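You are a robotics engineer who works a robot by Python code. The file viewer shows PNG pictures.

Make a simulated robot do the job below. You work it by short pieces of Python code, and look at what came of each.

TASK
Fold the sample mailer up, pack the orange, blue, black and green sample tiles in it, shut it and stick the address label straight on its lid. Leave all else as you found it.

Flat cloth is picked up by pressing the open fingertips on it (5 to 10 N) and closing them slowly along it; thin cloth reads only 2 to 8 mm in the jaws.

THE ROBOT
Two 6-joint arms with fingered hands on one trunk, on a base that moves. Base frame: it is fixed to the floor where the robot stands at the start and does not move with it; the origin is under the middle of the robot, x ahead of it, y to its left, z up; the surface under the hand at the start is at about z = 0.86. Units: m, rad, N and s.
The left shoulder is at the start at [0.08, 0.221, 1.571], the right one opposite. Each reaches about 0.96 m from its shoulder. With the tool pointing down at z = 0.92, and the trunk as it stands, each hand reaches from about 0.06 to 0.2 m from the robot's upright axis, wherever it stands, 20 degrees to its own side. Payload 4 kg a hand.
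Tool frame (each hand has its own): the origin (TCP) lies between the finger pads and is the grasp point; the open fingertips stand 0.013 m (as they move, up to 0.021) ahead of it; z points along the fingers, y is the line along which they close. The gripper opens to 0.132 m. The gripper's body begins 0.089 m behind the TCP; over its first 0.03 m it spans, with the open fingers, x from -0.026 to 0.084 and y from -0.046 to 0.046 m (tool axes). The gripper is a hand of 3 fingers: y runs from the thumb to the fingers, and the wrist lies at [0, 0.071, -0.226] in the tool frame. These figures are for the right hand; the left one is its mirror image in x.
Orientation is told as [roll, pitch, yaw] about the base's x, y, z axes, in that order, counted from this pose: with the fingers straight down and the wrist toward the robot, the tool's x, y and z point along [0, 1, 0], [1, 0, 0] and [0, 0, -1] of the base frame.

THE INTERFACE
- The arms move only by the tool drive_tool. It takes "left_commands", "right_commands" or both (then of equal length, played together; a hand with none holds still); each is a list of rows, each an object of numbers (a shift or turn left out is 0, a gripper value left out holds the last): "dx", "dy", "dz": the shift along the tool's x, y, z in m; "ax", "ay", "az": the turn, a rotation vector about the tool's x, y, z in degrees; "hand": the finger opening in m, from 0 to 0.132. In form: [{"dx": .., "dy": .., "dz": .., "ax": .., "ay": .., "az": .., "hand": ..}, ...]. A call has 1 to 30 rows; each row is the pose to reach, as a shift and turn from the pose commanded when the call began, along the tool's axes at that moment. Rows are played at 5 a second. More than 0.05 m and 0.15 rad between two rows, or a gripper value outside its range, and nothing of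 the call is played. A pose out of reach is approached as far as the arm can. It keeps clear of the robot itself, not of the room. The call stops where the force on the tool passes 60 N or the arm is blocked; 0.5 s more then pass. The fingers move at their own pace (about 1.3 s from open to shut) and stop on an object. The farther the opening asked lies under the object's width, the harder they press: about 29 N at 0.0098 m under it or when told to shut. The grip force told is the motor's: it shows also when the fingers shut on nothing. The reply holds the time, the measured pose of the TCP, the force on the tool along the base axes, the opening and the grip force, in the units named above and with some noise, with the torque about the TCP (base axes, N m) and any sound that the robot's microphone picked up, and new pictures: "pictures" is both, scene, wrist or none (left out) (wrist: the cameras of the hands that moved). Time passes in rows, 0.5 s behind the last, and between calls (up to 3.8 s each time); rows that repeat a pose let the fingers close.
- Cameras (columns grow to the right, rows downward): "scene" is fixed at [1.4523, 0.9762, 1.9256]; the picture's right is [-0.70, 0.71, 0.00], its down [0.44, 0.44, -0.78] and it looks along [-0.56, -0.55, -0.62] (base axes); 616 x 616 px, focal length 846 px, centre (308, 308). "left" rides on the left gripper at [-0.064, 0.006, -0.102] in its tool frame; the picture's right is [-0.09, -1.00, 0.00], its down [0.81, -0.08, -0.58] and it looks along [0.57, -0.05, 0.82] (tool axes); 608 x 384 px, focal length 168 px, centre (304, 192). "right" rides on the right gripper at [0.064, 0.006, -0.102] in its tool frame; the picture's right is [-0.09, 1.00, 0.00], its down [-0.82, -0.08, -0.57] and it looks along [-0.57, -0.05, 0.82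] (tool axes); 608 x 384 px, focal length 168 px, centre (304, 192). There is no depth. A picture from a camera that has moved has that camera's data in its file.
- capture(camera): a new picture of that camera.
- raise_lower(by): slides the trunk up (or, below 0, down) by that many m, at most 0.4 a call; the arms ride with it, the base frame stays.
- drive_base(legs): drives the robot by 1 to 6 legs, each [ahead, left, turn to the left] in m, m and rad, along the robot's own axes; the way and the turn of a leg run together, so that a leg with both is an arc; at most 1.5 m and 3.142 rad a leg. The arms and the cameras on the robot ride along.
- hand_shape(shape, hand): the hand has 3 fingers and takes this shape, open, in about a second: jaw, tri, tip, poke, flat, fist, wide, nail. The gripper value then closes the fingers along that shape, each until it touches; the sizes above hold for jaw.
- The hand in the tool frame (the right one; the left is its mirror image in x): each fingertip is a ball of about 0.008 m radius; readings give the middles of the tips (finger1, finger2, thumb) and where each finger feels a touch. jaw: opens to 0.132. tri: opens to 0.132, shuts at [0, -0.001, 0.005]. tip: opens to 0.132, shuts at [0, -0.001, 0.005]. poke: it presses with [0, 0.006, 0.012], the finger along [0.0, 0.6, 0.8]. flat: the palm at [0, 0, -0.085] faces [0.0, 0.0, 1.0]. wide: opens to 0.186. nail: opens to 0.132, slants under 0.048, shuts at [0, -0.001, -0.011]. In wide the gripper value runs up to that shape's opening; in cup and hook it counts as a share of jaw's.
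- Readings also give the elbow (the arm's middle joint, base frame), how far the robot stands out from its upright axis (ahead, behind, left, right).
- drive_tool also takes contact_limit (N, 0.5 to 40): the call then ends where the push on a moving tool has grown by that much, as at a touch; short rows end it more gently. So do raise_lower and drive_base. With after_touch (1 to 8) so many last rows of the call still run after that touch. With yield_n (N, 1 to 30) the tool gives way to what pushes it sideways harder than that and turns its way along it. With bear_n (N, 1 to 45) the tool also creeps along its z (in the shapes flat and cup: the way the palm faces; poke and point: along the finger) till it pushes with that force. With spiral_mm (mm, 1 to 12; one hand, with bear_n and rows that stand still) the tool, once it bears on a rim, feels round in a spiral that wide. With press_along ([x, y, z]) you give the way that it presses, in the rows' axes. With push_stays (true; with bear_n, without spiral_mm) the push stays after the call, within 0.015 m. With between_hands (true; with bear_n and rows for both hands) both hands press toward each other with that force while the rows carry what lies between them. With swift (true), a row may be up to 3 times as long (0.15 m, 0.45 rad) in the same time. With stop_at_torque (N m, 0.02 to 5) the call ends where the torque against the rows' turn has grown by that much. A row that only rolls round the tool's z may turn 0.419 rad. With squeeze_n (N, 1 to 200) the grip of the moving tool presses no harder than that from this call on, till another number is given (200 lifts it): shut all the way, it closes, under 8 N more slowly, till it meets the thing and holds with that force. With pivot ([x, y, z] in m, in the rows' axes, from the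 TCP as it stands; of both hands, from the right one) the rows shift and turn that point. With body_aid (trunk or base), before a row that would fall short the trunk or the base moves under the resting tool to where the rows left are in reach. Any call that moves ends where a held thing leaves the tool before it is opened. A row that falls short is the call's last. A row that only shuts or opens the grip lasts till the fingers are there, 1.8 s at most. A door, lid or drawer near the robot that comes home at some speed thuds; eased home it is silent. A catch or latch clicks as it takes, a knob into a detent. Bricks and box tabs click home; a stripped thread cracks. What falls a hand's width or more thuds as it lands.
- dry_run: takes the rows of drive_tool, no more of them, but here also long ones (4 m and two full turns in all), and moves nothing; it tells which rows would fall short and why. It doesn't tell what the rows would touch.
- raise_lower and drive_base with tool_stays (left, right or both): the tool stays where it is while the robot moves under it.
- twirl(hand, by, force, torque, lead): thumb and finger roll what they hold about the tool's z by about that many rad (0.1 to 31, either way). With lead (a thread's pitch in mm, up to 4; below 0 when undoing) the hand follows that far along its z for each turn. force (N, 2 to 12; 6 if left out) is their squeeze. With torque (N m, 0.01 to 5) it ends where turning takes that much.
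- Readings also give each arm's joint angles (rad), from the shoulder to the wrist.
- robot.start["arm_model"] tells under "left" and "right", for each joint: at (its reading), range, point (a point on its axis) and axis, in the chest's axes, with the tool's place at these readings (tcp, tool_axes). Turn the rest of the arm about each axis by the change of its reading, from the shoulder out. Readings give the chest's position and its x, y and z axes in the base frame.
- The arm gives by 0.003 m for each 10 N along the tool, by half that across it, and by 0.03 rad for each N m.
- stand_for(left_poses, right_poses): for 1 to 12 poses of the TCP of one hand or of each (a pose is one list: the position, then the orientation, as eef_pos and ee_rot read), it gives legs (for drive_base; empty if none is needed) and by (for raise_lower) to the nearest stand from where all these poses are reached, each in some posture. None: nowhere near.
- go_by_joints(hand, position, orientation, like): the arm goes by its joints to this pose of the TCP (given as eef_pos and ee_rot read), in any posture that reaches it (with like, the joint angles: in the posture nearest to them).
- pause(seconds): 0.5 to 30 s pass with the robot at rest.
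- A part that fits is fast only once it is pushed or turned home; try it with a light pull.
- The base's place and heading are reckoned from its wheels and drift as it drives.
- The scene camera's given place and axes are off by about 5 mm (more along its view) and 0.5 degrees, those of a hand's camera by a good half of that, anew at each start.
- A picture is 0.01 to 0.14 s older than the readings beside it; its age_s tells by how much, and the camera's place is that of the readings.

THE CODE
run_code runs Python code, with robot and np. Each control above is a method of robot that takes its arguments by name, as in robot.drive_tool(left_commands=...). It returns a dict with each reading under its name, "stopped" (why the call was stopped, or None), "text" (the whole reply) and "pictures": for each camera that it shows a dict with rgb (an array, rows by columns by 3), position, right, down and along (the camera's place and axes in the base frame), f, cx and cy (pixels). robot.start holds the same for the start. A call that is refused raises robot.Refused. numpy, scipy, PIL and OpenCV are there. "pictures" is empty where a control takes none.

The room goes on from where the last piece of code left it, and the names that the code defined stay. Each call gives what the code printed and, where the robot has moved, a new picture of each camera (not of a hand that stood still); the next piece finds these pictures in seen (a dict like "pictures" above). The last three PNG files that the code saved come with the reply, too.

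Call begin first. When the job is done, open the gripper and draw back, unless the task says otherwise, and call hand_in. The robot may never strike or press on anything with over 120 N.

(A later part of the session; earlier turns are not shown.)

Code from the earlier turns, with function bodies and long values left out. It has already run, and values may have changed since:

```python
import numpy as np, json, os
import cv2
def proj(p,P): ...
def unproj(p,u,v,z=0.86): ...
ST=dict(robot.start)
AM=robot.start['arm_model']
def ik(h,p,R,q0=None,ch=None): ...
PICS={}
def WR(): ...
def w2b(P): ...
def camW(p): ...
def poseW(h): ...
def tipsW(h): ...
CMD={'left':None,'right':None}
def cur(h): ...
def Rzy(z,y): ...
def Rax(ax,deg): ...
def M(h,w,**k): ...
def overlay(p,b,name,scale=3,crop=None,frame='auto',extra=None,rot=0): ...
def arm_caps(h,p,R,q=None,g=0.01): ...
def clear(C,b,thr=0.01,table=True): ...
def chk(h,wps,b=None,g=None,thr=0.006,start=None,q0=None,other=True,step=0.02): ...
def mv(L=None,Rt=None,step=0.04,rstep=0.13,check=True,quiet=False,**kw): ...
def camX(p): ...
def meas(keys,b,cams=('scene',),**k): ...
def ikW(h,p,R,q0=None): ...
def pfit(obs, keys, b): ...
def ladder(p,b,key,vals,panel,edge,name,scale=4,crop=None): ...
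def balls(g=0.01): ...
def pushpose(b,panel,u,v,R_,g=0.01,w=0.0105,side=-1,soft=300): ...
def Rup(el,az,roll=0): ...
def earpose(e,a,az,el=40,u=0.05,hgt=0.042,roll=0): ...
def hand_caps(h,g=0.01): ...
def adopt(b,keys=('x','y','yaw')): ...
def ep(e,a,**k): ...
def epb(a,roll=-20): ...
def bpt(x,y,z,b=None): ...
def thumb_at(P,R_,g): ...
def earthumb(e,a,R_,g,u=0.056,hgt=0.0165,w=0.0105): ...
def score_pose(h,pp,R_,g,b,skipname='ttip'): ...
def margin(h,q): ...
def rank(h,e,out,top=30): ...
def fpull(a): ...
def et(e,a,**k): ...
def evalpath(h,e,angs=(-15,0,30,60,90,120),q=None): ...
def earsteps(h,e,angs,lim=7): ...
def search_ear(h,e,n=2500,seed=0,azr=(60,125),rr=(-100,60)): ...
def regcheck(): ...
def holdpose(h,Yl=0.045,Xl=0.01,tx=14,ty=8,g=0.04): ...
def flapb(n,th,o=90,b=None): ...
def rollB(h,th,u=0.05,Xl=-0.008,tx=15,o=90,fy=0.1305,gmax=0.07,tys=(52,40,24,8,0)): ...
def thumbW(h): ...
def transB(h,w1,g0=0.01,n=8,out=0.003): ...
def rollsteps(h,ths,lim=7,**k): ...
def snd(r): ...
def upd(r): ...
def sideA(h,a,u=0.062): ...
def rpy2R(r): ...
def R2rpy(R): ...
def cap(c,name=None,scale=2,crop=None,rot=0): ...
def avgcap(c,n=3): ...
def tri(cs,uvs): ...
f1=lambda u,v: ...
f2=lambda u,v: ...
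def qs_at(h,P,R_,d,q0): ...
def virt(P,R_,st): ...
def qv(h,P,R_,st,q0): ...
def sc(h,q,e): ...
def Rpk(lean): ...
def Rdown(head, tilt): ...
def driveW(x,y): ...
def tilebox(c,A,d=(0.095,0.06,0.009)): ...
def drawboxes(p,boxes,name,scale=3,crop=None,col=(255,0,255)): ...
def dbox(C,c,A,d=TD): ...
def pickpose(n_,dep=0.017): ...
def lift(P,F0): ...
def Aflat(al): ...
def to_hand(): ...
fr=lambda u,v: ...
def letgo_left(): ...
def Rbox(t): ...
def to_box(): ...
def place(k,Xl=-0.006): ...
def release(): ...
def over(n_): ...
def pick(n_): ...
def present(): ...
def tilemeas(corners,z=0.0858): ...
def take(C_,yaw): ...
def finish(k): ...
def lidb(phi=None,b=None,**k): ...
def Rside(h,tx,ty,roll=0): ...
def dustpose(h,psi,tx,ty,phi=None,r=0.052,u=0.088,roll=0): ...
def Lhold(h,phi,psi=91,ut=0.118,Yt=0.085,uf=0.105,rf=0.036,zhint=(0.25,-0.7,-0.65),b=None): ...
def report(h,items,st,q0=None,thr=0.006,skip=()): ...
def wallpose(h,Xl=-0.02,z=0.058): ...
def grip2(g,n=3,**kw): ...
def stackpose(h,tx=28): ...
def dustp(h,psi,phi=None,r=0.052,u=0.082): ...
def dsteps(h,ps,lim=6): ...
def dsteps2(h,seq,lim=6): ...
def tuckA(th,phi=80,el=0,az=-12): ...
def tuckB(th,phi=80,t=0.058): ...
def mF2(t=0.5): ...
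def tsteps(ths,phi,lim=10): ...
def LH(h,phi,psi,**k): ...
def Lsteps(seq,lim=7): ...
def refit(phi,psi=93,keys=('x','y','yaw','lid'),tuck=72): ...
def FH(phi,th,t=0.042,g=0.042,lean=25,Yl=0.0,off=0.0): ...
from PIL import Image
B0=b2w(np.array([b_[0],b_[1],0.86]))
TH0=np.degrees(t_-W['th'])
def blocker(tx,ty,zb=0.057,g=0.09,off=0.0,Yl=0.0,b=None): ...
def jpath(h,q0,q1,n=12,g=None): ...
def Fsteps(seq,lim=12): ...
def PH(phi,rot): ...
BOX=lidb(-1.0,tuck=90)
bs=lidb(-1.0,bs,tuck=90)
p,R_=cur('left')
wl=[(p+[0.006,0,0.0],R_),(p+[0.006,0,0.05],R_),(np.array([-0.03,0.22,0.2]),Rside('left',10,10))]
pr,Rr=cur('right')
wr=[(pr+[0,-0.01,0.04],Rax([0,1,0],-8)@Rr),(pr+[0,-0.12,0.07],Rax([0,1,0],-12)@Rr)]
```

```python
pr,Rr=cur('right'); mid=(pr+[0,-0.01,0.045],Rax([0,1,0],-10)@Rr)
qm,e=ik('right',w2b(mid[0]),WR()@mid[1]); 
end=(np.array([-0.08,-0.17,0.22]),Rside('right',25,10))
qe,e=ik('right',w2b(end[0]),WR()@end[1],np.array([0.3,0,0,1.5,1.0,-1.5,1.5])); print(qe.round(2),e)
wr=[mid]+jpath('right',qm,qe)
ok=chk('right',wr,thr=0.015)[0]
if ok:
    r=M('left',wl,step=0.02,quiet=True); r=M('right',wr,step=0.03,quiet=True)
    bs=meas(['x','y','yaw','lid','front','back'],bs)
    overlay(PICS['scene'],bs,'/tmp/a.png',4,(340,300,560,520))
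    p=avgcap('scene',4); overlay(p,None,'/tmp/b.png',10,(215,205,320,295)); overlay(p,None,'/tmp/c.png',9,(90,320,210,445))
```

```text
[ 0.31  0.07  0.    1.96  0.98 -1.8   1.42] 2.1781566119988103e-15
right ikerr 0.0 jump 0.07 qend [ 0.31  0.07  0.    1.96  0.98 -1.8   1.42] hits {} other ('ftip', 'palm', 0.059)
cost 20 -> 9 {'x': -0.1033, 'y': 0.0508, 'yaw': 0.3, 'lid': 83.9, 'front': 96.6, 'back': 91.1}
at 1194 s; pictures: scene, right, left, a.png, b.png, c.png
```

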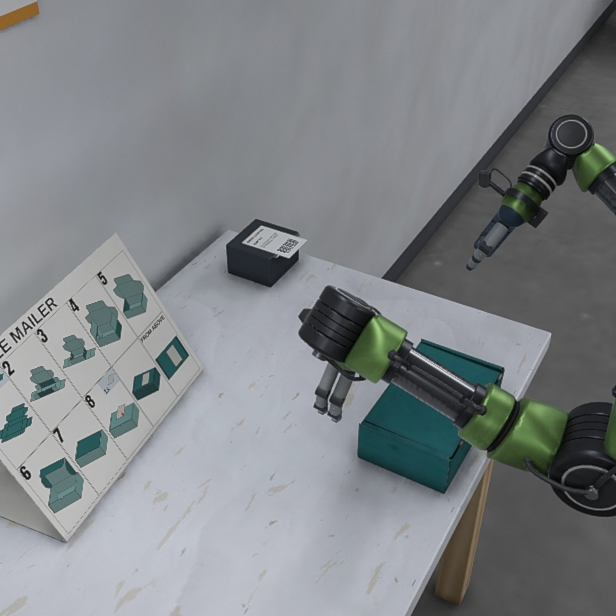

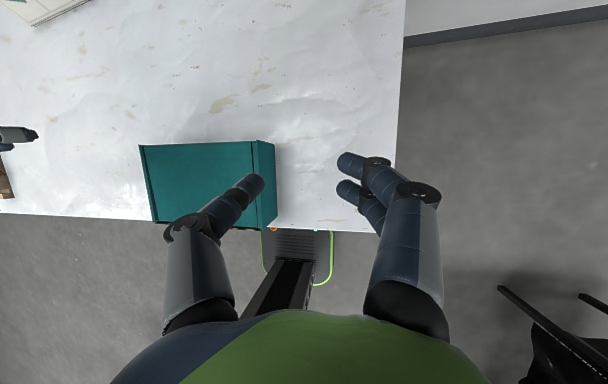

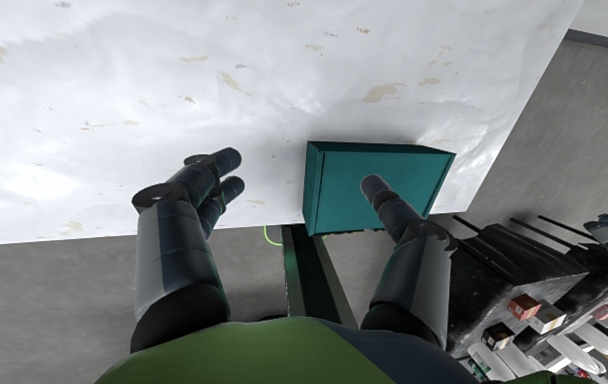

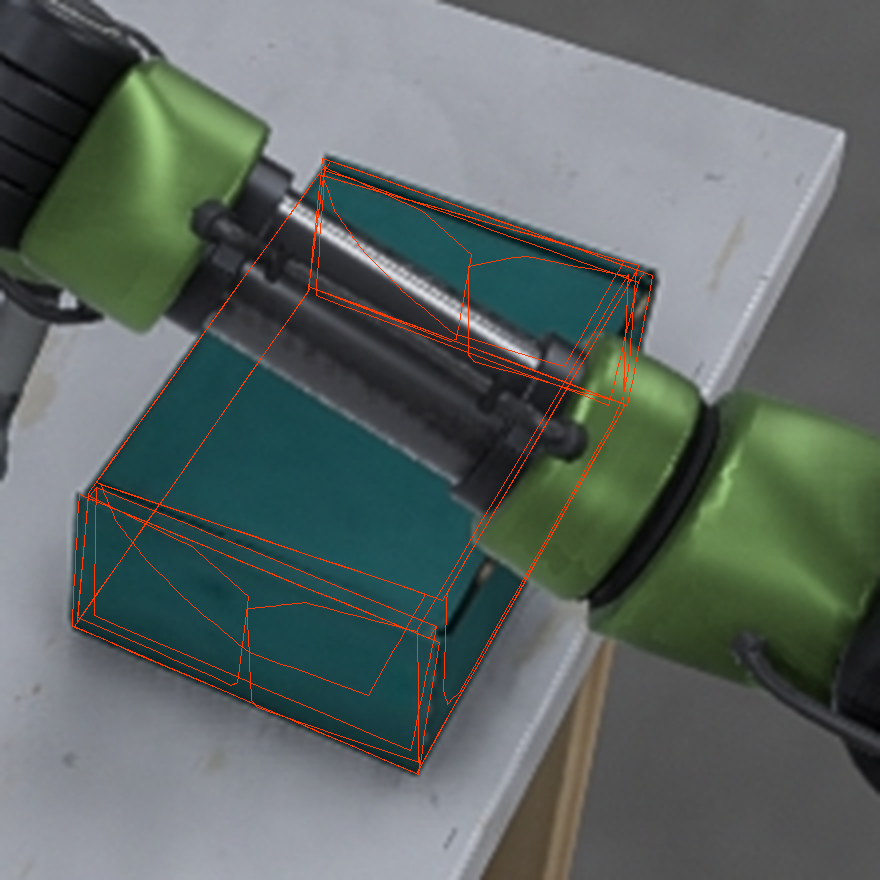

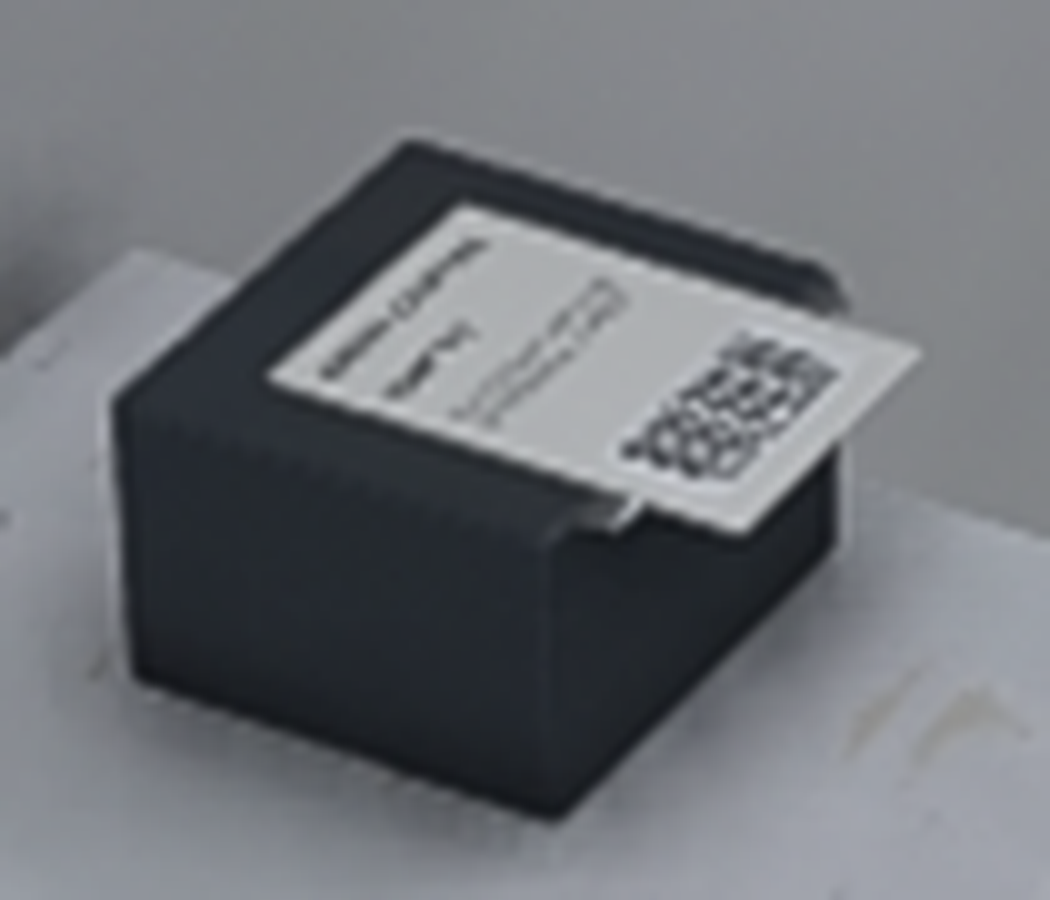

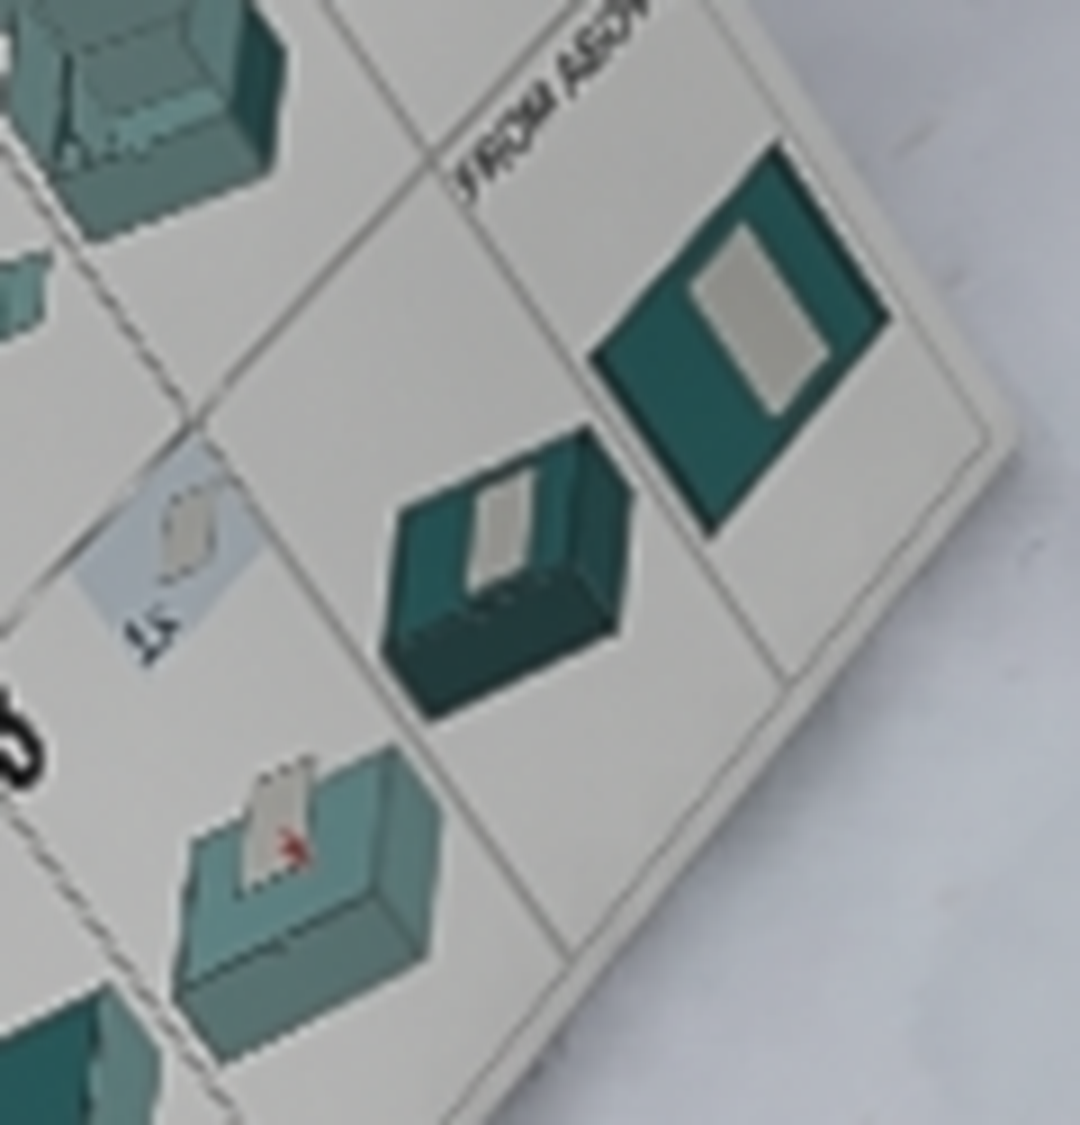

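```python
bs.update(lid=89.9,front=90)
c=camX(p)
uv={'BL':(215+26.8,205+37.8),'BR':(215+46.5,205+20.3),'FR':(215+92.3,205+35.2),'FL':(215+74.8,205+53.5)}
# dispenser bottom/top corner for height
b0=unproj(c,215+55.8,205+82.3,0); print('corner',b0.round(3))
for z in np.arange(0.05,0.1,0.005): print(round(z,3),((proj(c,b0+[0,0,z])-[215,205])*10).round(0),end='; ')
print()
for z in (0.07,0.075):
    Q={k:unproj(c,*v,z) for k,v in uv.items()}; print(z,{k:v[:2].round(4).tolist() for k,v in Q.items()})
def Rgr(e,az=0): return Rax([0,0,1],az)@Rzy([np.cos(np.radians(e)),0,-np.sin(np.radians(e))],[0,0,1])
for dx in (0,0.06):
  for dz in (-0.1,-0.2,-0.3):
    for e in (10,25):
        q,er=qv('right',[0.32,-0.2,0.072],Rgr(e),(B0[0]+dx,B0[1],TH0,dz),np.array([0,0.5,0,1.0,0,-0.5,0]))
        q2,er2=qv('right',[-0.155,0.035,0.11],Rgr(e+10),(B0[0]+dx,B0[1],TH0,dz),q)
        print(dx,dz,e,q.round(2),round(er,3),'|',q2.round(2),round(er2,3))
print(AM['right']['range'])
```

```text
corner [ 0.345 -0.15   0.   ]
0.05 [552. 628.]; 0.055 [551. 608.]; 0.06 [550. 588.]; 0.065 [550. 568.]; 0.07 [549. 548.]; 0.075 [548. 528.]; 0.08 [548. 508.]; 0.085 [547. 487.]; 0.09 [546. 467.]; 0.095 [545. 446.]; 
0.07 {'BL': [0.4283, -0.1718], 'BR': [0.429, -0.2486], 'FR': [0.3153, -0.249], 'FL': [0.3125, -0.1739]}
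0.075 {'BL': [0.424, -0.1658], 'BR': [0.4247, -0.2422], 'FR': [0.3116, -0.2427], 'FL': [0.3088, -0.1679]}
0 -0.1 10 [ 0.07  0.94  0.    0.21  0.05 -0.46 -0.08] 0.035 | [-1.03  0.73  0.    0.03  2.09  1.37 -1.06] 0.208
0 -0.1 25 [ 0.06  1.    0.    0.21  0.02 -0.73 -0.05] 0.041 | [-0.87  0.98  0.    0.03 -0.42 -1.61  1.43] 0.217
0 -0.2 10 [ 0.07  0.89  0.    0.55  0.05 -0.75 -0.07] 0.0 | [-0.78 -0.15  0.    2.33 -0.38 -1.78  0.64] 0.0
0 -0.2 25 [ 0.07  1.14  0.    0.21  0.02 -0.91 -0.06] 0.004 | [-0.79  1.19  0.    0.03 -0.26 -1.92  1.26] 0.247
0 -0.3 10 [ 0.07  0.86  0.    0.92  0.04 -1.08 -0.06] 0.0 | [-0.78 -0.01  0.    2.49 -0.43 -2.01  0.51] 0.013
0 -0.3 25 [ 0.07  1.04  0.    0.7   0.02 -1.31 -0.05] 0.0 | [-0.7  -0.02  0.    2.49 -0.26 -2.01  0.53] 0.056
0.06 -0.1 10 [ 0.07  0.69  0.    0.63  0.06 -0.63 -0.09] 0.0 | [-0.96 -0.36  0.    2.19 -0.43 -1.52  0.93] 0.0
0.06 -0.1 25 [ 0.07  0.81  0.    0.56  0.03 -0.94 -0.06] 0.0 | [-0.82 -0.25  0.    2.24 -0.2  -1.81  0.78] 0.0
0.06 -0.2 10 [ 0.07  0.61  0.    1.07  0.04 -0.98 -0.07] 0.0 | [-0.96 -0.26  0.    2.43 -0.44 -1.83  0.79] 0.0
0.06 -0.2 25 [ 0.07  0.75  0.    0.98  0.02 -1.29 -0.05] 0.0 | [-0.83 -0.18  0.    2.45 -0.24 -2.01  0.71] 0.017
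0.06 -0.3 10 [ 0.07  0.66  0.    1.29  0.04 -1.25 -0.06] 0.0 | [-0.97 -0.12  0.    2.57 -0.54 -2.01  0.65] 0.021
0.06 -0.3 25 [ 0.07  0.8   0.    1.17  0.02 -1.54 -0.05] 0.0 | [-0.87 -0.13  0.    2.57 -0.35 -2.01  0.66] 0.061
[[-1.8675, 1.8675], [-1.15192, 2.16421], [0.0, 0.0], [0.03491, 2.56563], [-2.86234, 2.86234], [-2.00713, 2.00713], [-3.00197, 3.00197]]
at 1194 s; pictures: none, as the robot has not moved
```

```python
wl=[(np.array([0.0,0.30,0.36]),Rside('left',55,0))]
okl,ql=chk('left',wl,thr=0.02)
end=(np.array([0.08,-0.2,0.40]),Rgr(22))
qe,e=ik('right',w2b(end[0]),WR()@end[1],np.array([0.05,0.3,0,1.5,0,-1.3,0])); print(qe.round(2),e)
wr=jpath('right',np.array(ST['right_joint angles']),qe)
okr,qr=chk('right',wr,thr=0.02)
for h,w,q in (('left',wl[-1],ql),('right',wr[-1],qr)):
    C=arm_caps(h,w[0],w[1],q,0.05); C=[(n,a-[0,0,0.22],b_-[0,0,0.22],r_) for n,a,b_,r_ in C]
    print(h,clear(C,BOX,0.15),[(n,a.round(2)) for n,a,b_,r_ in C if n in('elbow','wrist')])
if okl and okr:
    r=mv(L=wl,Rt=wr,step=0.03,quiet=True)
```

```text
left ikerr 0.0 jump 0.07 qend [ 0.24  0.13  0.    2.13  0.89 -1.5   1.26] hits {} other ('tprox', 'tprox', 0.283)
[ 0.09  0.38  0.    1.99  0.04 -1.88 -0.06] 1.9782710229756376e-08
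right ikerr 0.0 jump 0.06 qend [ 0.09  0.38  0.    1.99  0.04 -1.88 -0.06] hits {} other ('tprox', 'tprox', 0.281)
left {'back': ('tmid', 0.102), 'eFL': ('tprox', 0.137), 'eBL': ('tmid', 0.102), 'lid': ('tprox', 0.106), 'dustL': ('tprox', 0.106), 'oL': ('tmid', 0.098), 'sL': ('tmid', 0.099), 'iL': ('tprox', 0.103), 'table': ('ftip', 0.119)} [('wrist', array([-0.19,  0.37,  0.27])), ('elbow', array([-0.46,  0.3 ,  0.08]))]
right {'front': ('fore2', 0.117), 'back': ('cam', 0.134), 'eFR': ('fore2', 0.117), 'eBR': ('cam', 0.135), 'lid': ('fore2', 0.125), 'tuck': ('fore2', 0.128), 'dustR': ('fore2', 0.128), 'oR': ('fore2', 0.114), 'sR': ('fore2', 0.116), 'iR': ('fore2', 0.121), 'table': ('tprox', 0.135)} [('wrist', array([-0.1 , -0.2 ,  0.33])), ('elbow', array([-0.37, -0.18,  0.11]))]
at 1200 s; pictures: scene, right, left
```

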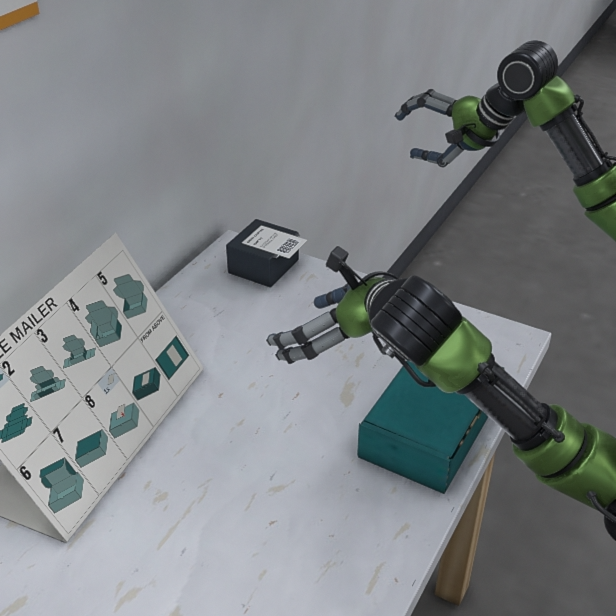

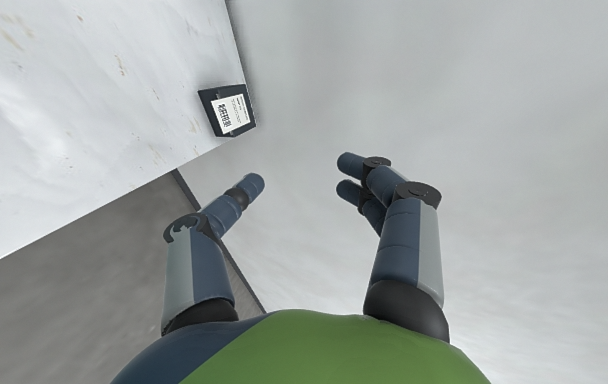

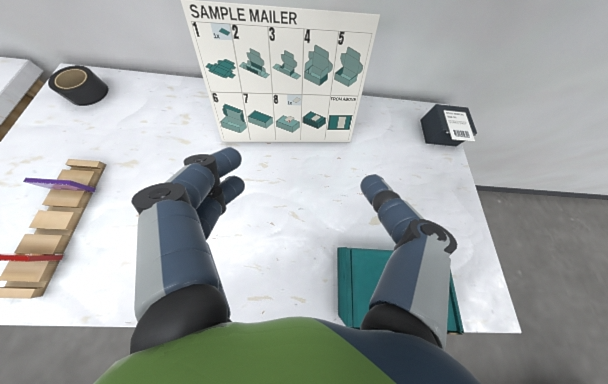

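```python
V1=camW(avgcap('right',2)); 
r=upd(robot.raise_lower(by=-0.22)); CMD['left']=CMD['right']=None
print(r['stopped'],poseW('left')[0].round(3),poseW('right')[0].round(3),ST['trunk travel left (down, up)'])
V2=camW(avgcap('right',3))
ok,q=chk('right',[(np.array([0.25,-0.215,0.14]),Rgr(25))],thr=0.03)
if ok: r=M('right',[(np.array([0.25,-0.215,0.14]),Rgr(25))],step=0.03,quiet=True)
V3=camW(avgcap('right',3))
Image.fromarray(V3['rgb']).resize((1824,1152),Image.LANCZOS).save('/tmp/a.png')
pl=avgcap('left',3); overlay(pl,None,'/tmp/b.png',4,(180,0,480,200))
```

```text
None [-0.001  0.302  0.142] [ 0.08  -0.201  0.183] [-0.559, 0.281]
right ikerr 0.0 jump 0.11 qend [ 0.1   0.77  0.    1.2   0.03 -1.53 -0.07] hits {} other ('upper', 'upper', 0.322)
at 1205 s; pictures: scene, right, left, a.png, b.png
```

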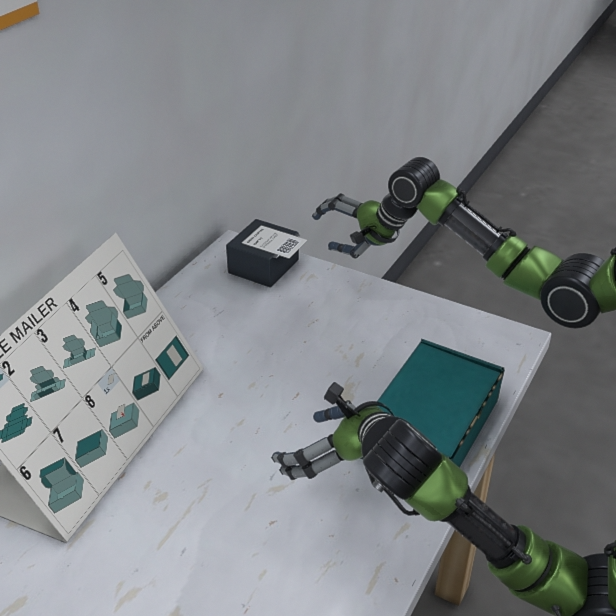

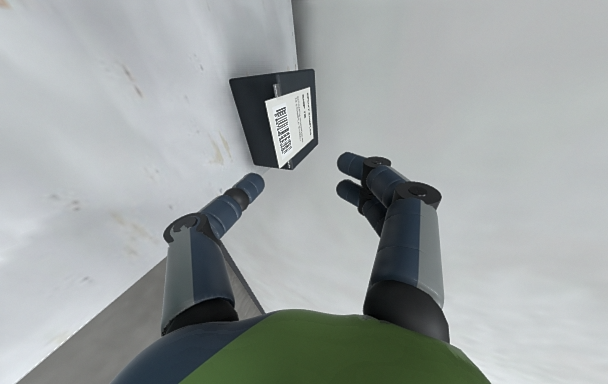

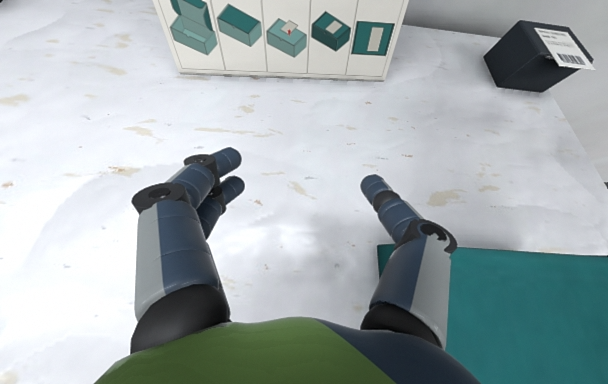

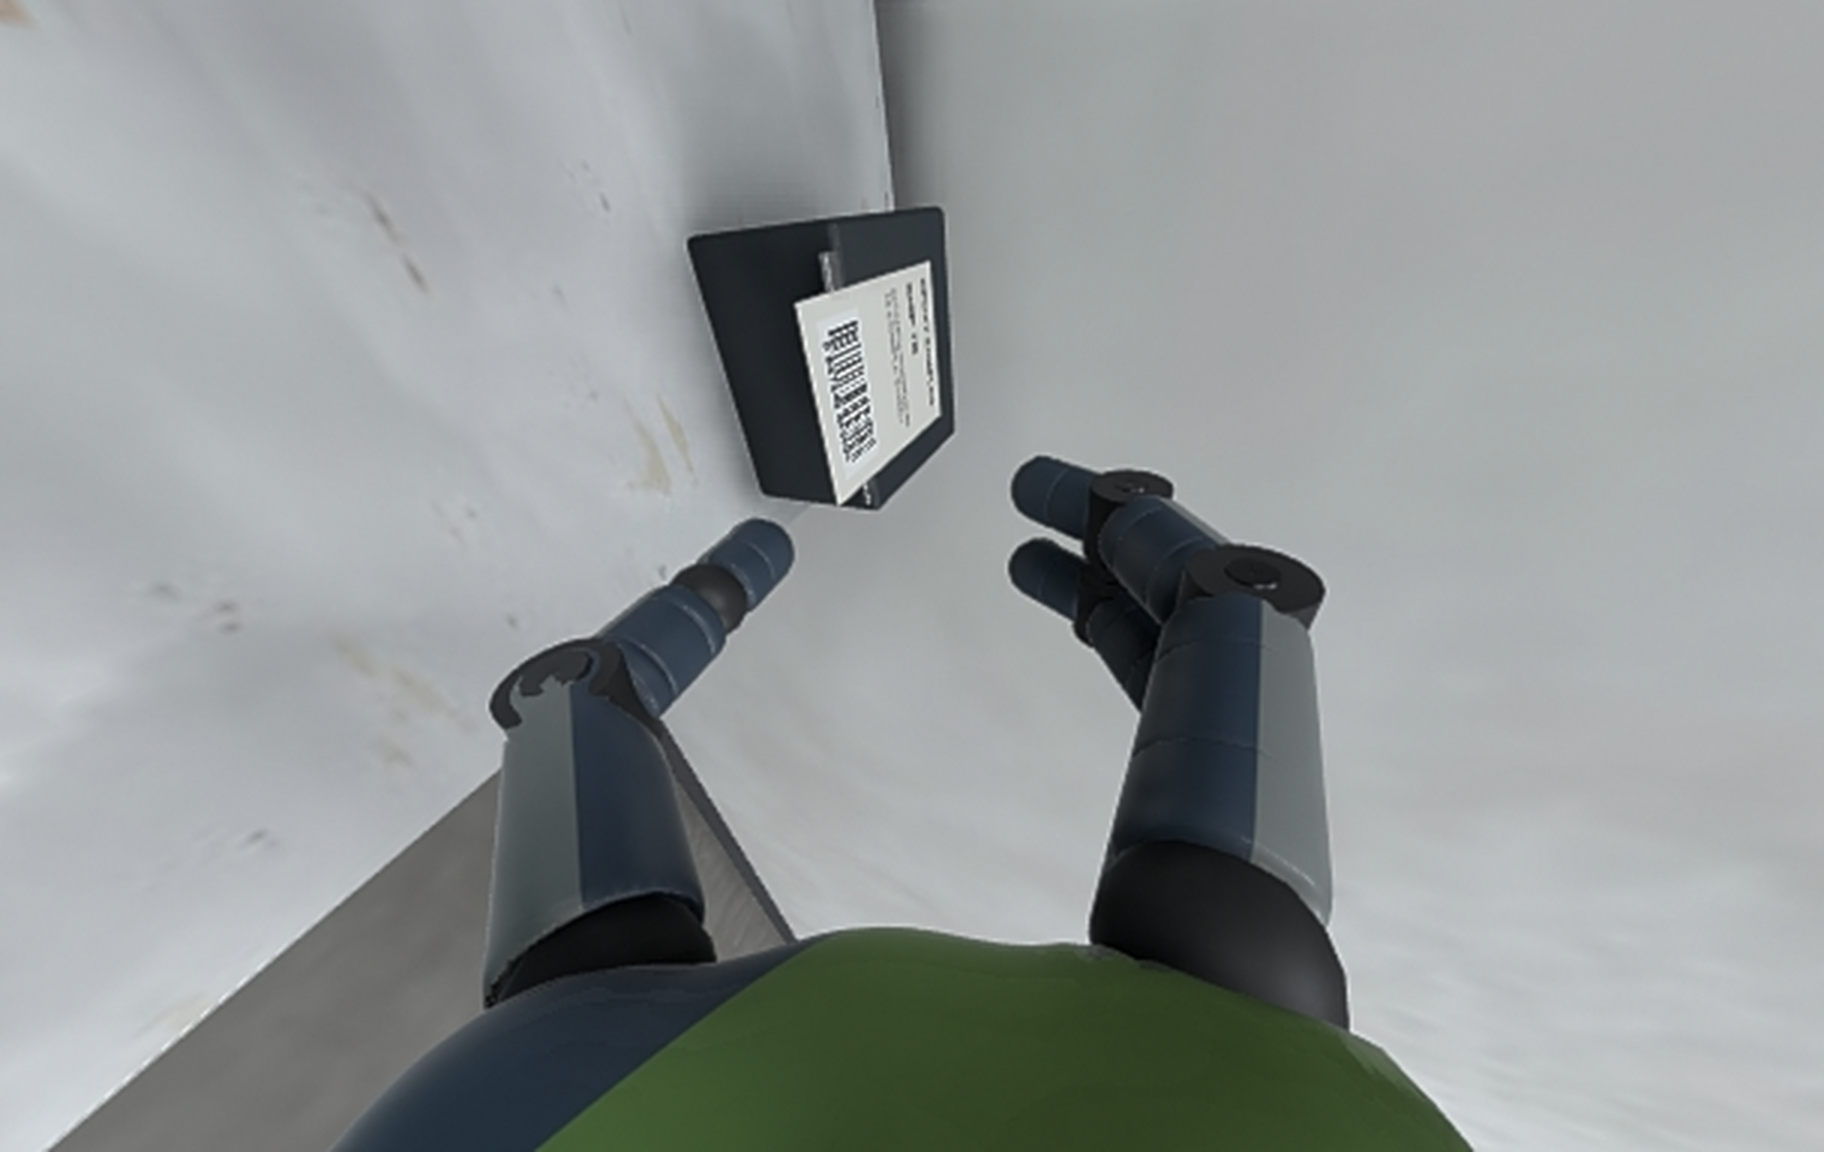

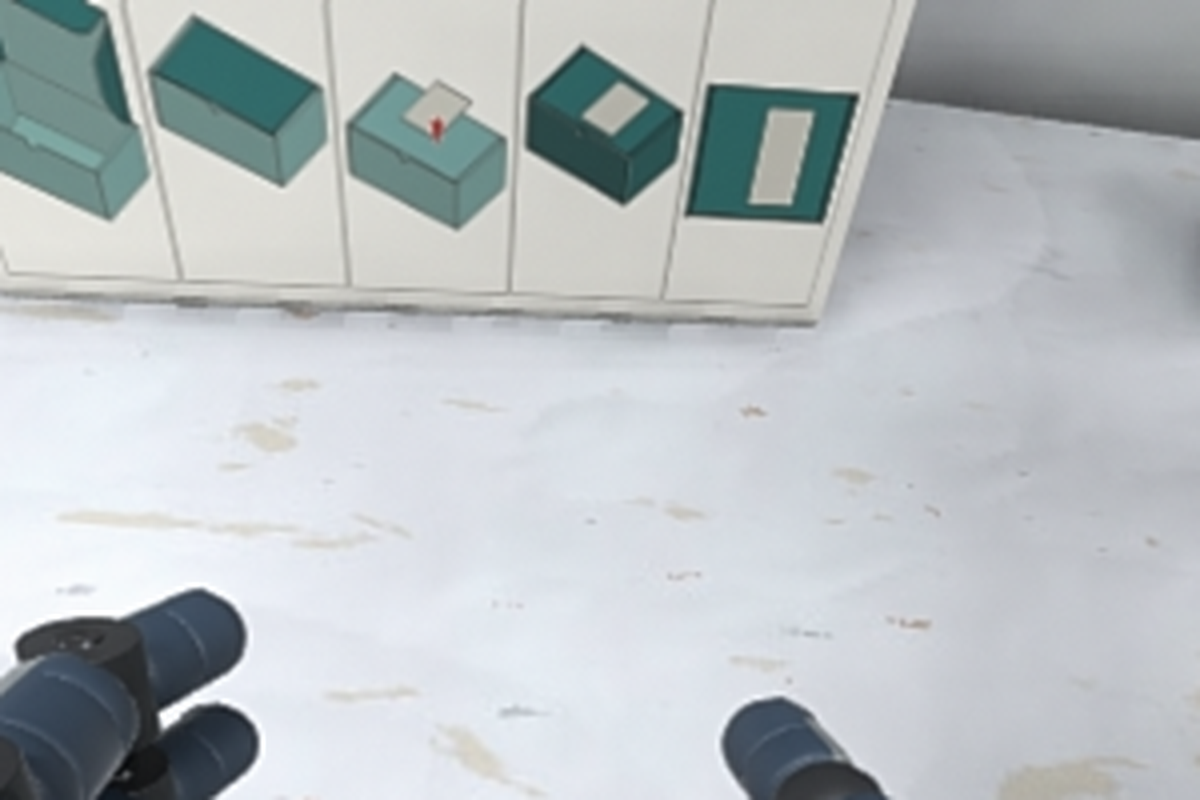

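```python
VL=camW(pl)
def crops(cs,P,half,scale,name):
    ims=[];offs=[]
    for c in cs:
        u,v=proj(c,P); u0,v0=int(round(u))-half,int(round(v))-half; offs.append((u0,v0))
        ims.append(Image.fromarray(c['rgb']).crop((u0,v0,u0+2*half,v0+2*half)).resize((2*half*scale,)*2,Image.BICUBIC))
    n=len(ims); S=2*half*scale; out=Image.new('RGB',(S*min(n,2),S*((n+1)//2)))
    for i,im in enumerate(ims): out.paste(im,((i%2)*S,(i//2)*S))
    out.save(name); return offs
offs=crops([V1,V2,V3,VL],np.array([0.36,-0.21,0.07]),50,7,'/tmp/a.png'); print(offs)
overlay(pl,None,'/tmp/b.png',16,(345,12,402,64))
```

```text
[(180, 67), (255, 64), (241, 81), (517, 3)]
at 1205 s; pictures: a.png, b.png
```

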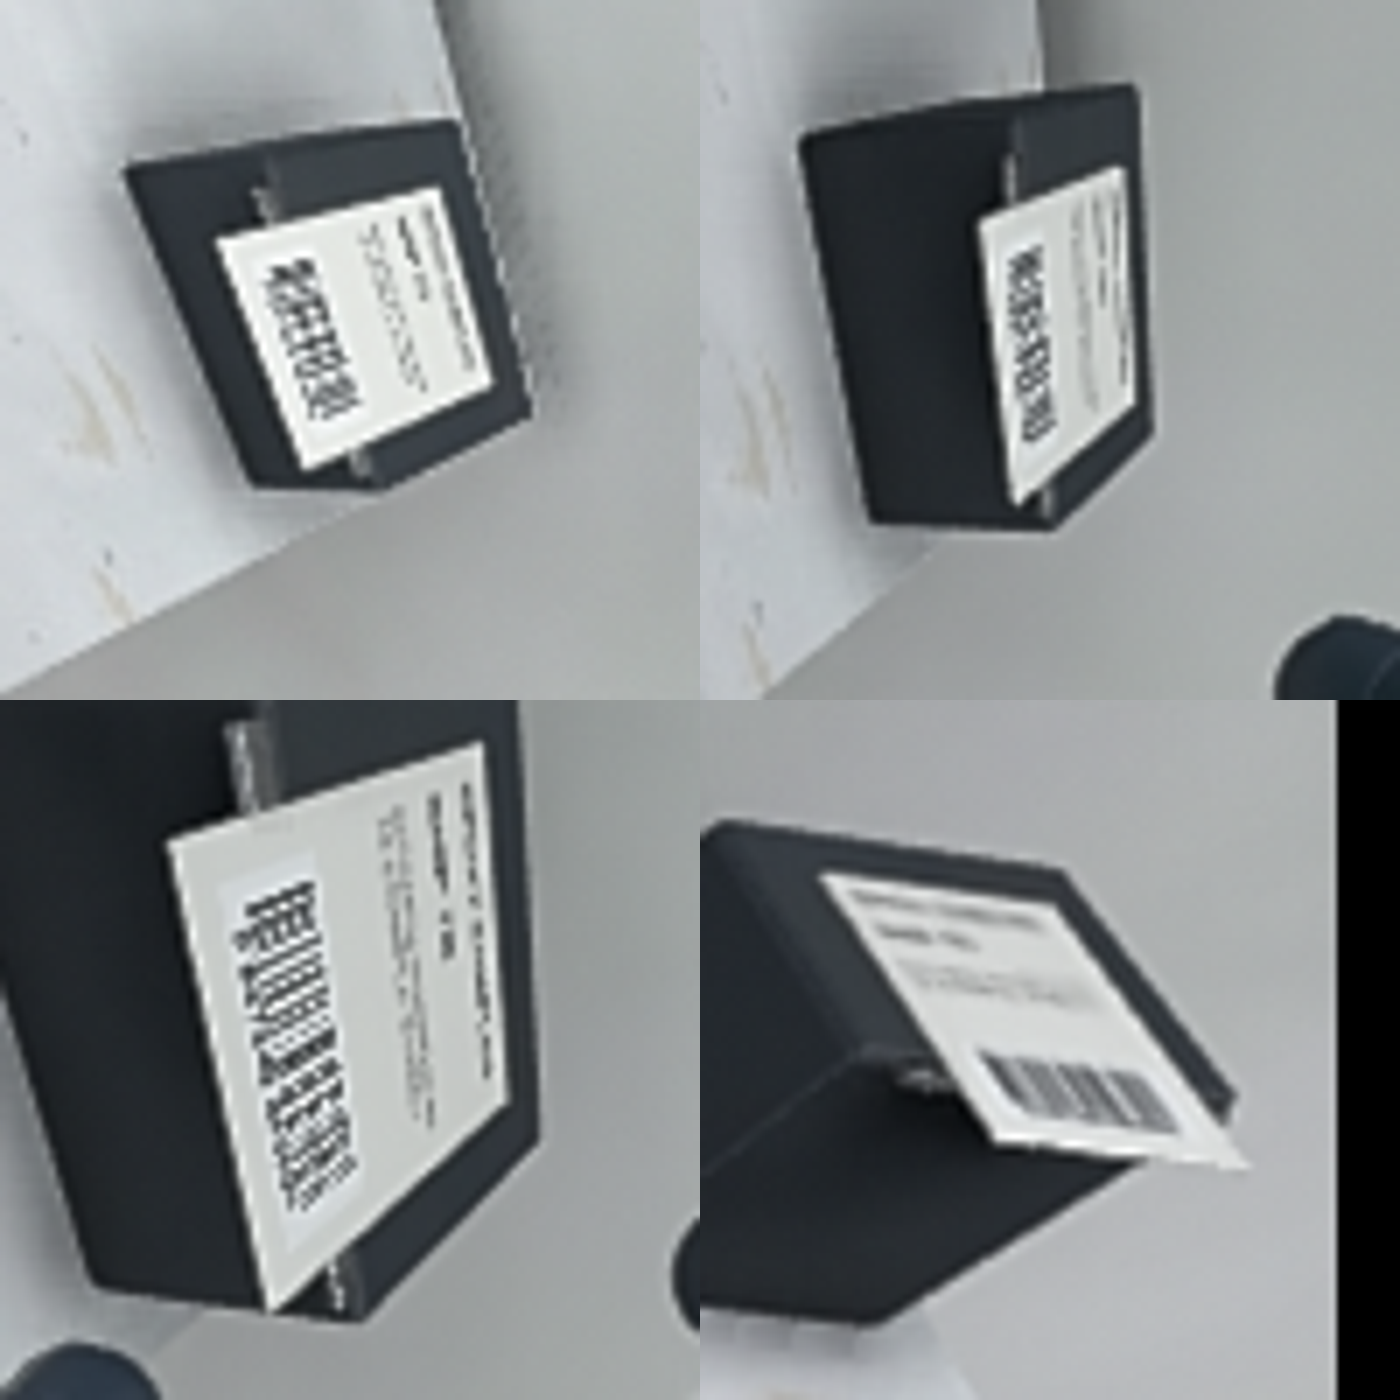

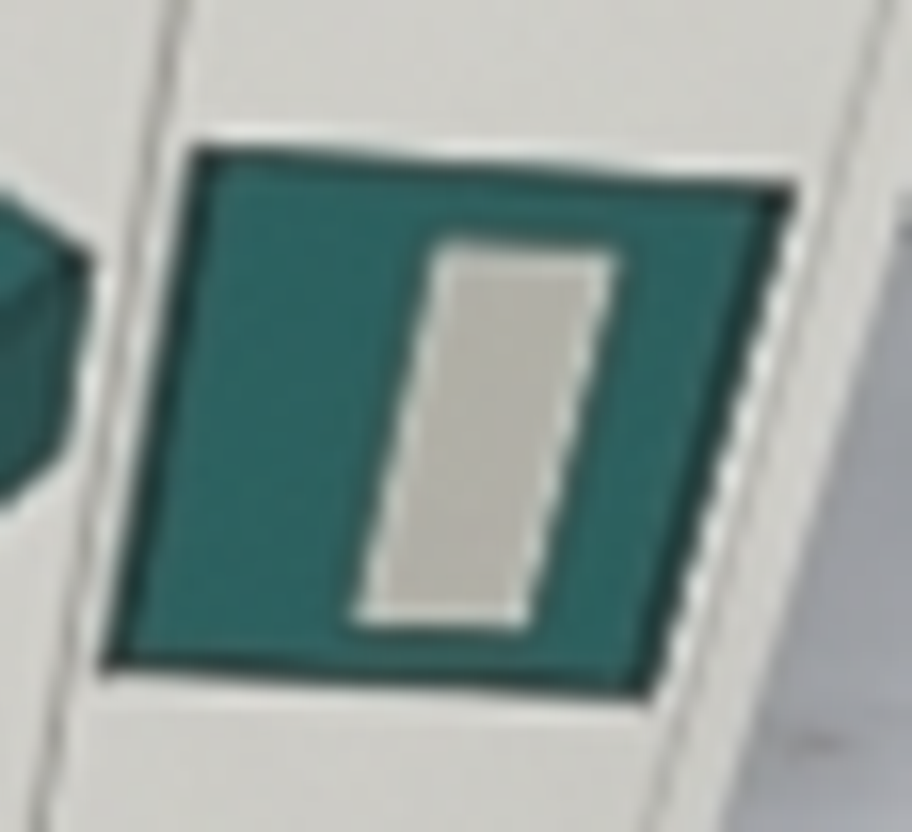

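```python
pts={'FL':[(216,237),(979,216),(166,841),(993,1144)],'BL':[(440,185),(1122,165),(484,740),(818,874)],'BR':[(494,384),(1135,406),(508,1103),(1053,900)],'FR':[(303,473),(1014,510),(270,1313),(1251,1168)],
 'lipL':[(252,190),(1002,155),(222,722),(900,1085)],'botL':[(122,165),(800,135),None,(880,1325)]}
cs=[V1,V2,V3,VL]; LC={}
for k,v in pts.items():
    uv=[np.array(offs[i])+(np.array(x)%700)/7 if x else None for i,x in enumerate(v)]
    for sel in ((0,1,2),(0,1,2,3)):
        s=[i for i in sel if uv[i] is not None]; X,er=tri([cs[i] for i in s],[uv[i] for i in s]); print(k,sel,X.round(4),np.round(er,1))
        if len(sel)==3: LC[k]=X
H=cv2.getPerspectiveTransform(np.float32([[190,143],[798,184],[653,703],[100,672]]),np.float32([[0.0775,0.123],[0.0775,-0.123],[-0.0775,-0.123],[-0.0775,0.123]]))
print(cv2.perspectiveTransform(np.float32([[[432,238],[622,250],[530,634],[350,624]]]),H).round(4))
```

```text
FL (0, 1, 2) [ 0.3163 -0.1675  0.0709] [0.6 0.2 1.7]
FL (0, 1, 2, 3) [ 0.3132 -0.1675  0.0722] [1.  0.3 1.2 1.6]
BL (0, 1, 2) [ 0.4341 -0.1658  0.0709] [0.6 0.5 0.4]
BL (0, 1, 2, 3) [ 0.4293 -0.1657  0.0728] [0.8 0.4 0.3 0.9]
BR (0, 1, 2) [ 0.4333 -0.2433  0.0719] [0.7 0.5 0.7]
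BR (0, 1, 2, 3) [ 0.4306 -0.2427  0.0731] [0.8 0.5 0.6 0.3]
FR (0, 1, 2) [ 0.3161 -0.2449  0.0721] [0.3 0.6 0.4]
FR (0, 1, 2, 3) [ 0.3154 -0.2447  0.0722] [0.3 0.5 0.5 0.7]
lipL (0, 1, 2) [ 0.3405 -0.1556  0.0681] [0.2 0.4 1.1]
lipL (0, 1, 2, 3) [ 0.3378 -0.1556  0.0694] [0.7 0.3 0.7 1. ]
botL (0, 1, 2) [ 0.3509 -0.1457 -0.0014] [0.5 0.6]
botL (0, 1, 2, 3) [ 0.2816 -0.1464  0.0526] [9.8 5.5 6.9]
[[[ 0.0564  0.0191]
  [ 0.0566 -0.059 ]
  [-0.0577 -0.0609]
  [-0.0578  0.0184]]]
at 1205 s; pictures: none, as the robot has not moved
```

```python
Rg=Rgr(12,0.9); G=np.array([0.326,-0.206,0.072])-Rg@np.array([0,-0.0005,0.0045])
wp=[(G+[-0.06,0,0.02],Rg,0.03),(G+[-0.03,0,0],Rg)]
ok,q=chk('right',wp+[(G,Rg)],thr=0.03)
if ok:
    r=M('right',wp,step=0.015,quiet=True); print(mF2(),tipsW('right').round(4))
    pr=avgcap('right',3); V4=camW(pr)
    overlay(pr,None,'/tmp/a.png',4,(180,60,440,280),extra=[LC[k] for k in('FL','FR','BL','BR','lipL')])
    overlay(avgcap('scene',2),None,'/tmp/b.png',7,(215,170,375,300))
```

```text
right ikerr 0.0 jump 0.16 qend [ 0.08  0.9   0.    0.63  0.06 -0.86 -0.11] hits {'table': ('tprox', 0.021, '5/7')} other ('upper', 'upper', 0.322)
([array([-0.45,  0.31,  0.02]), array([ 0.31,  0.08, -0.33])], None, None) [[ 0.3035 -0.1908  0.094 ]
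 [ 0.3033 -0.2156  0.0938]
 [ 0.2919 -0.2035  0.0486]]
at 1207 s; pictures: scene, right, a.png, b.png
```

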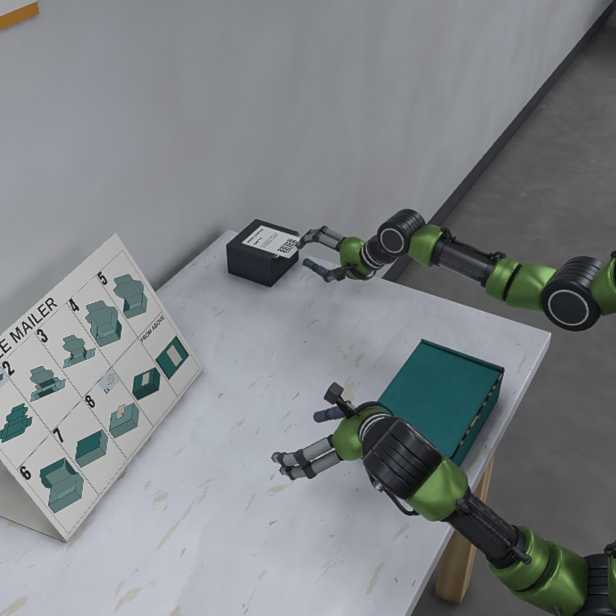

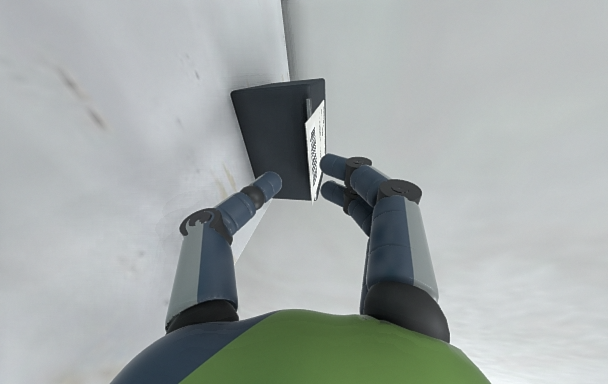

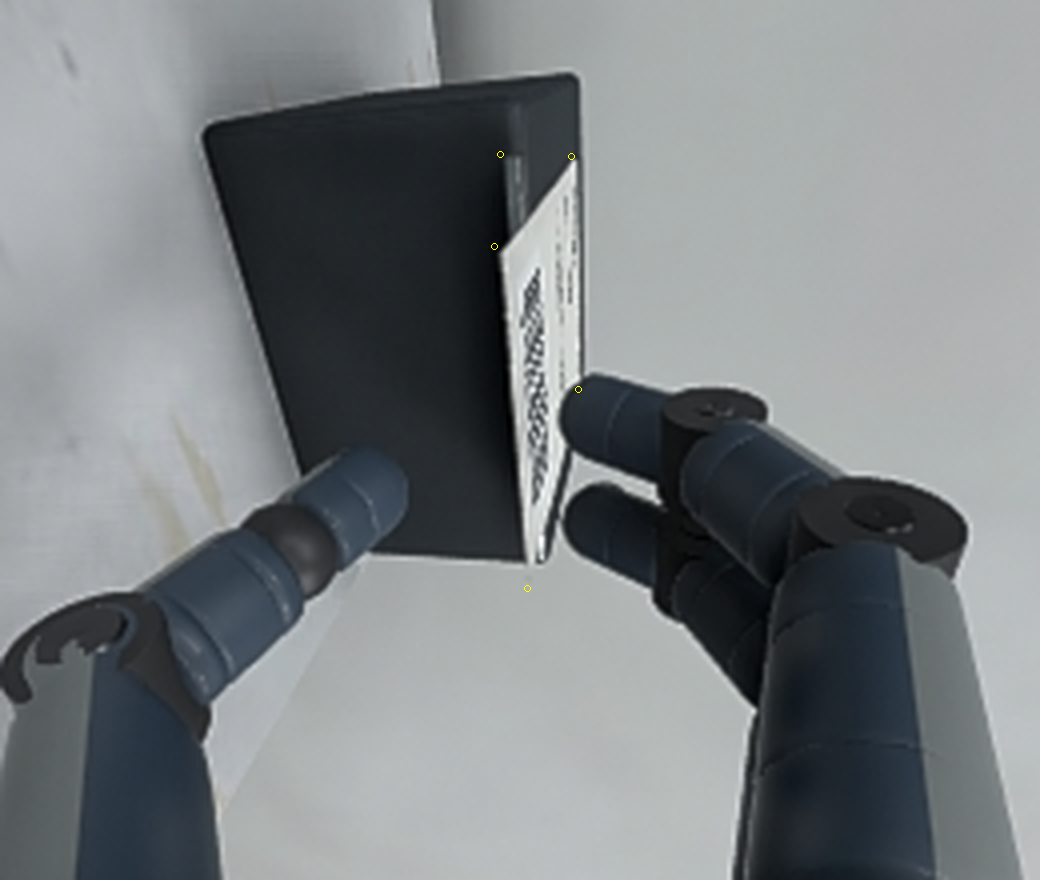

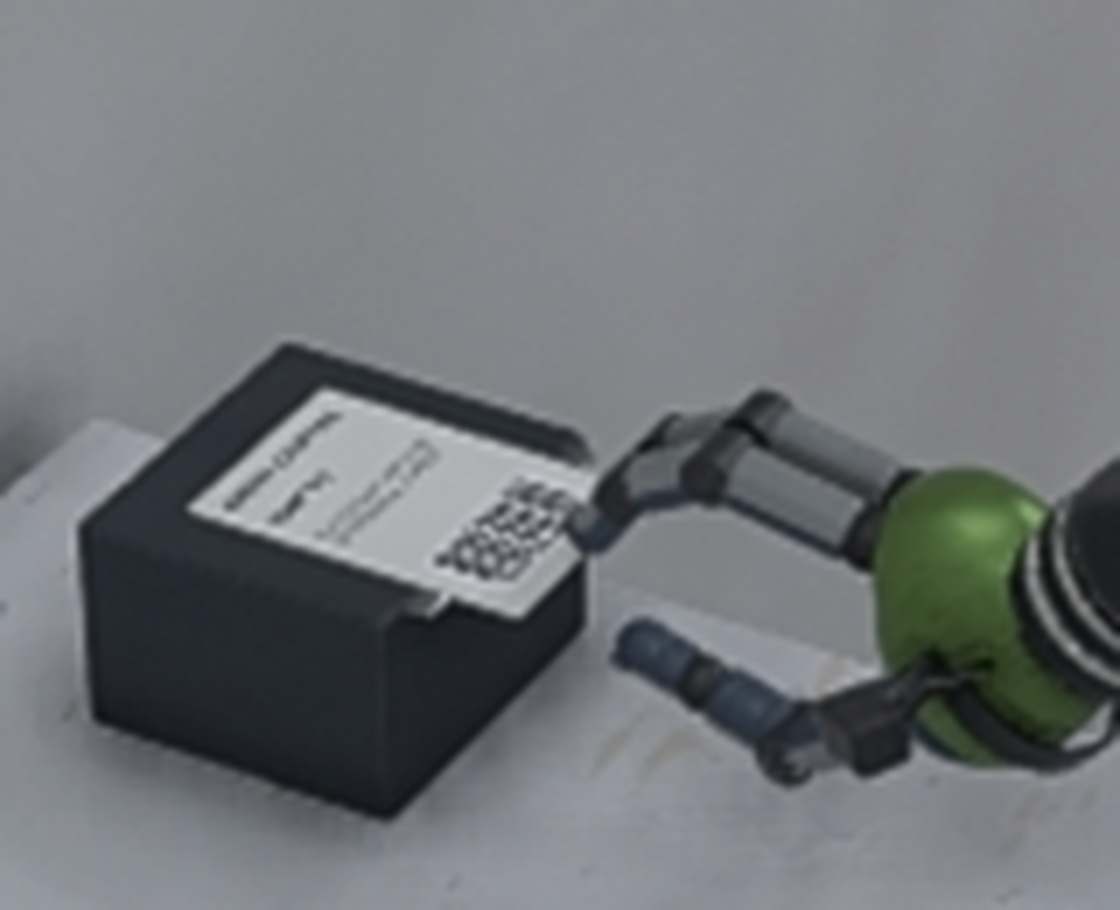

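```python
G=G+[0,0,0.0005]
r=M('right',[(G+[-0.012,0,0],Rg,0.016)],step=0.008,quiet=True); print(mF2())
r=M('right',[(G,Rg)],step=0.004,quiet=True); print(mF2(),tipsW('right').round(4))
pr=avgcap('right',3); V5=camW(pr)
overlay(pr,None,'/tmp/a.png',4,(180,60,440,280),extra=[LC[k] for k in('FL','FR','BL','BR','lipL')])
overlay(avgcap('scene',2),None,'/tmp/b.png',7,(215,170,375,300))
overlay(avgcap('left',2),None,'/tmp/c.png',8,(480,0,608,110))
```

```text
([array([-0.06, -0.24, -0.21]), array([-0.1 , -0.13, -0.31])], None, None)
([array([ 0.15, -0.47, -0.12]), array([ 0.15, -0.17, -0.61])], None, None) [[ 0.3312 -0.1902  0.0891]
 [ 0.3321 -0.2144  0.0895]
 [ 0.3243 -0.2029  0.0566]]
at 1210 s; pictures: scene, right, a.png, b.png, c.png
```

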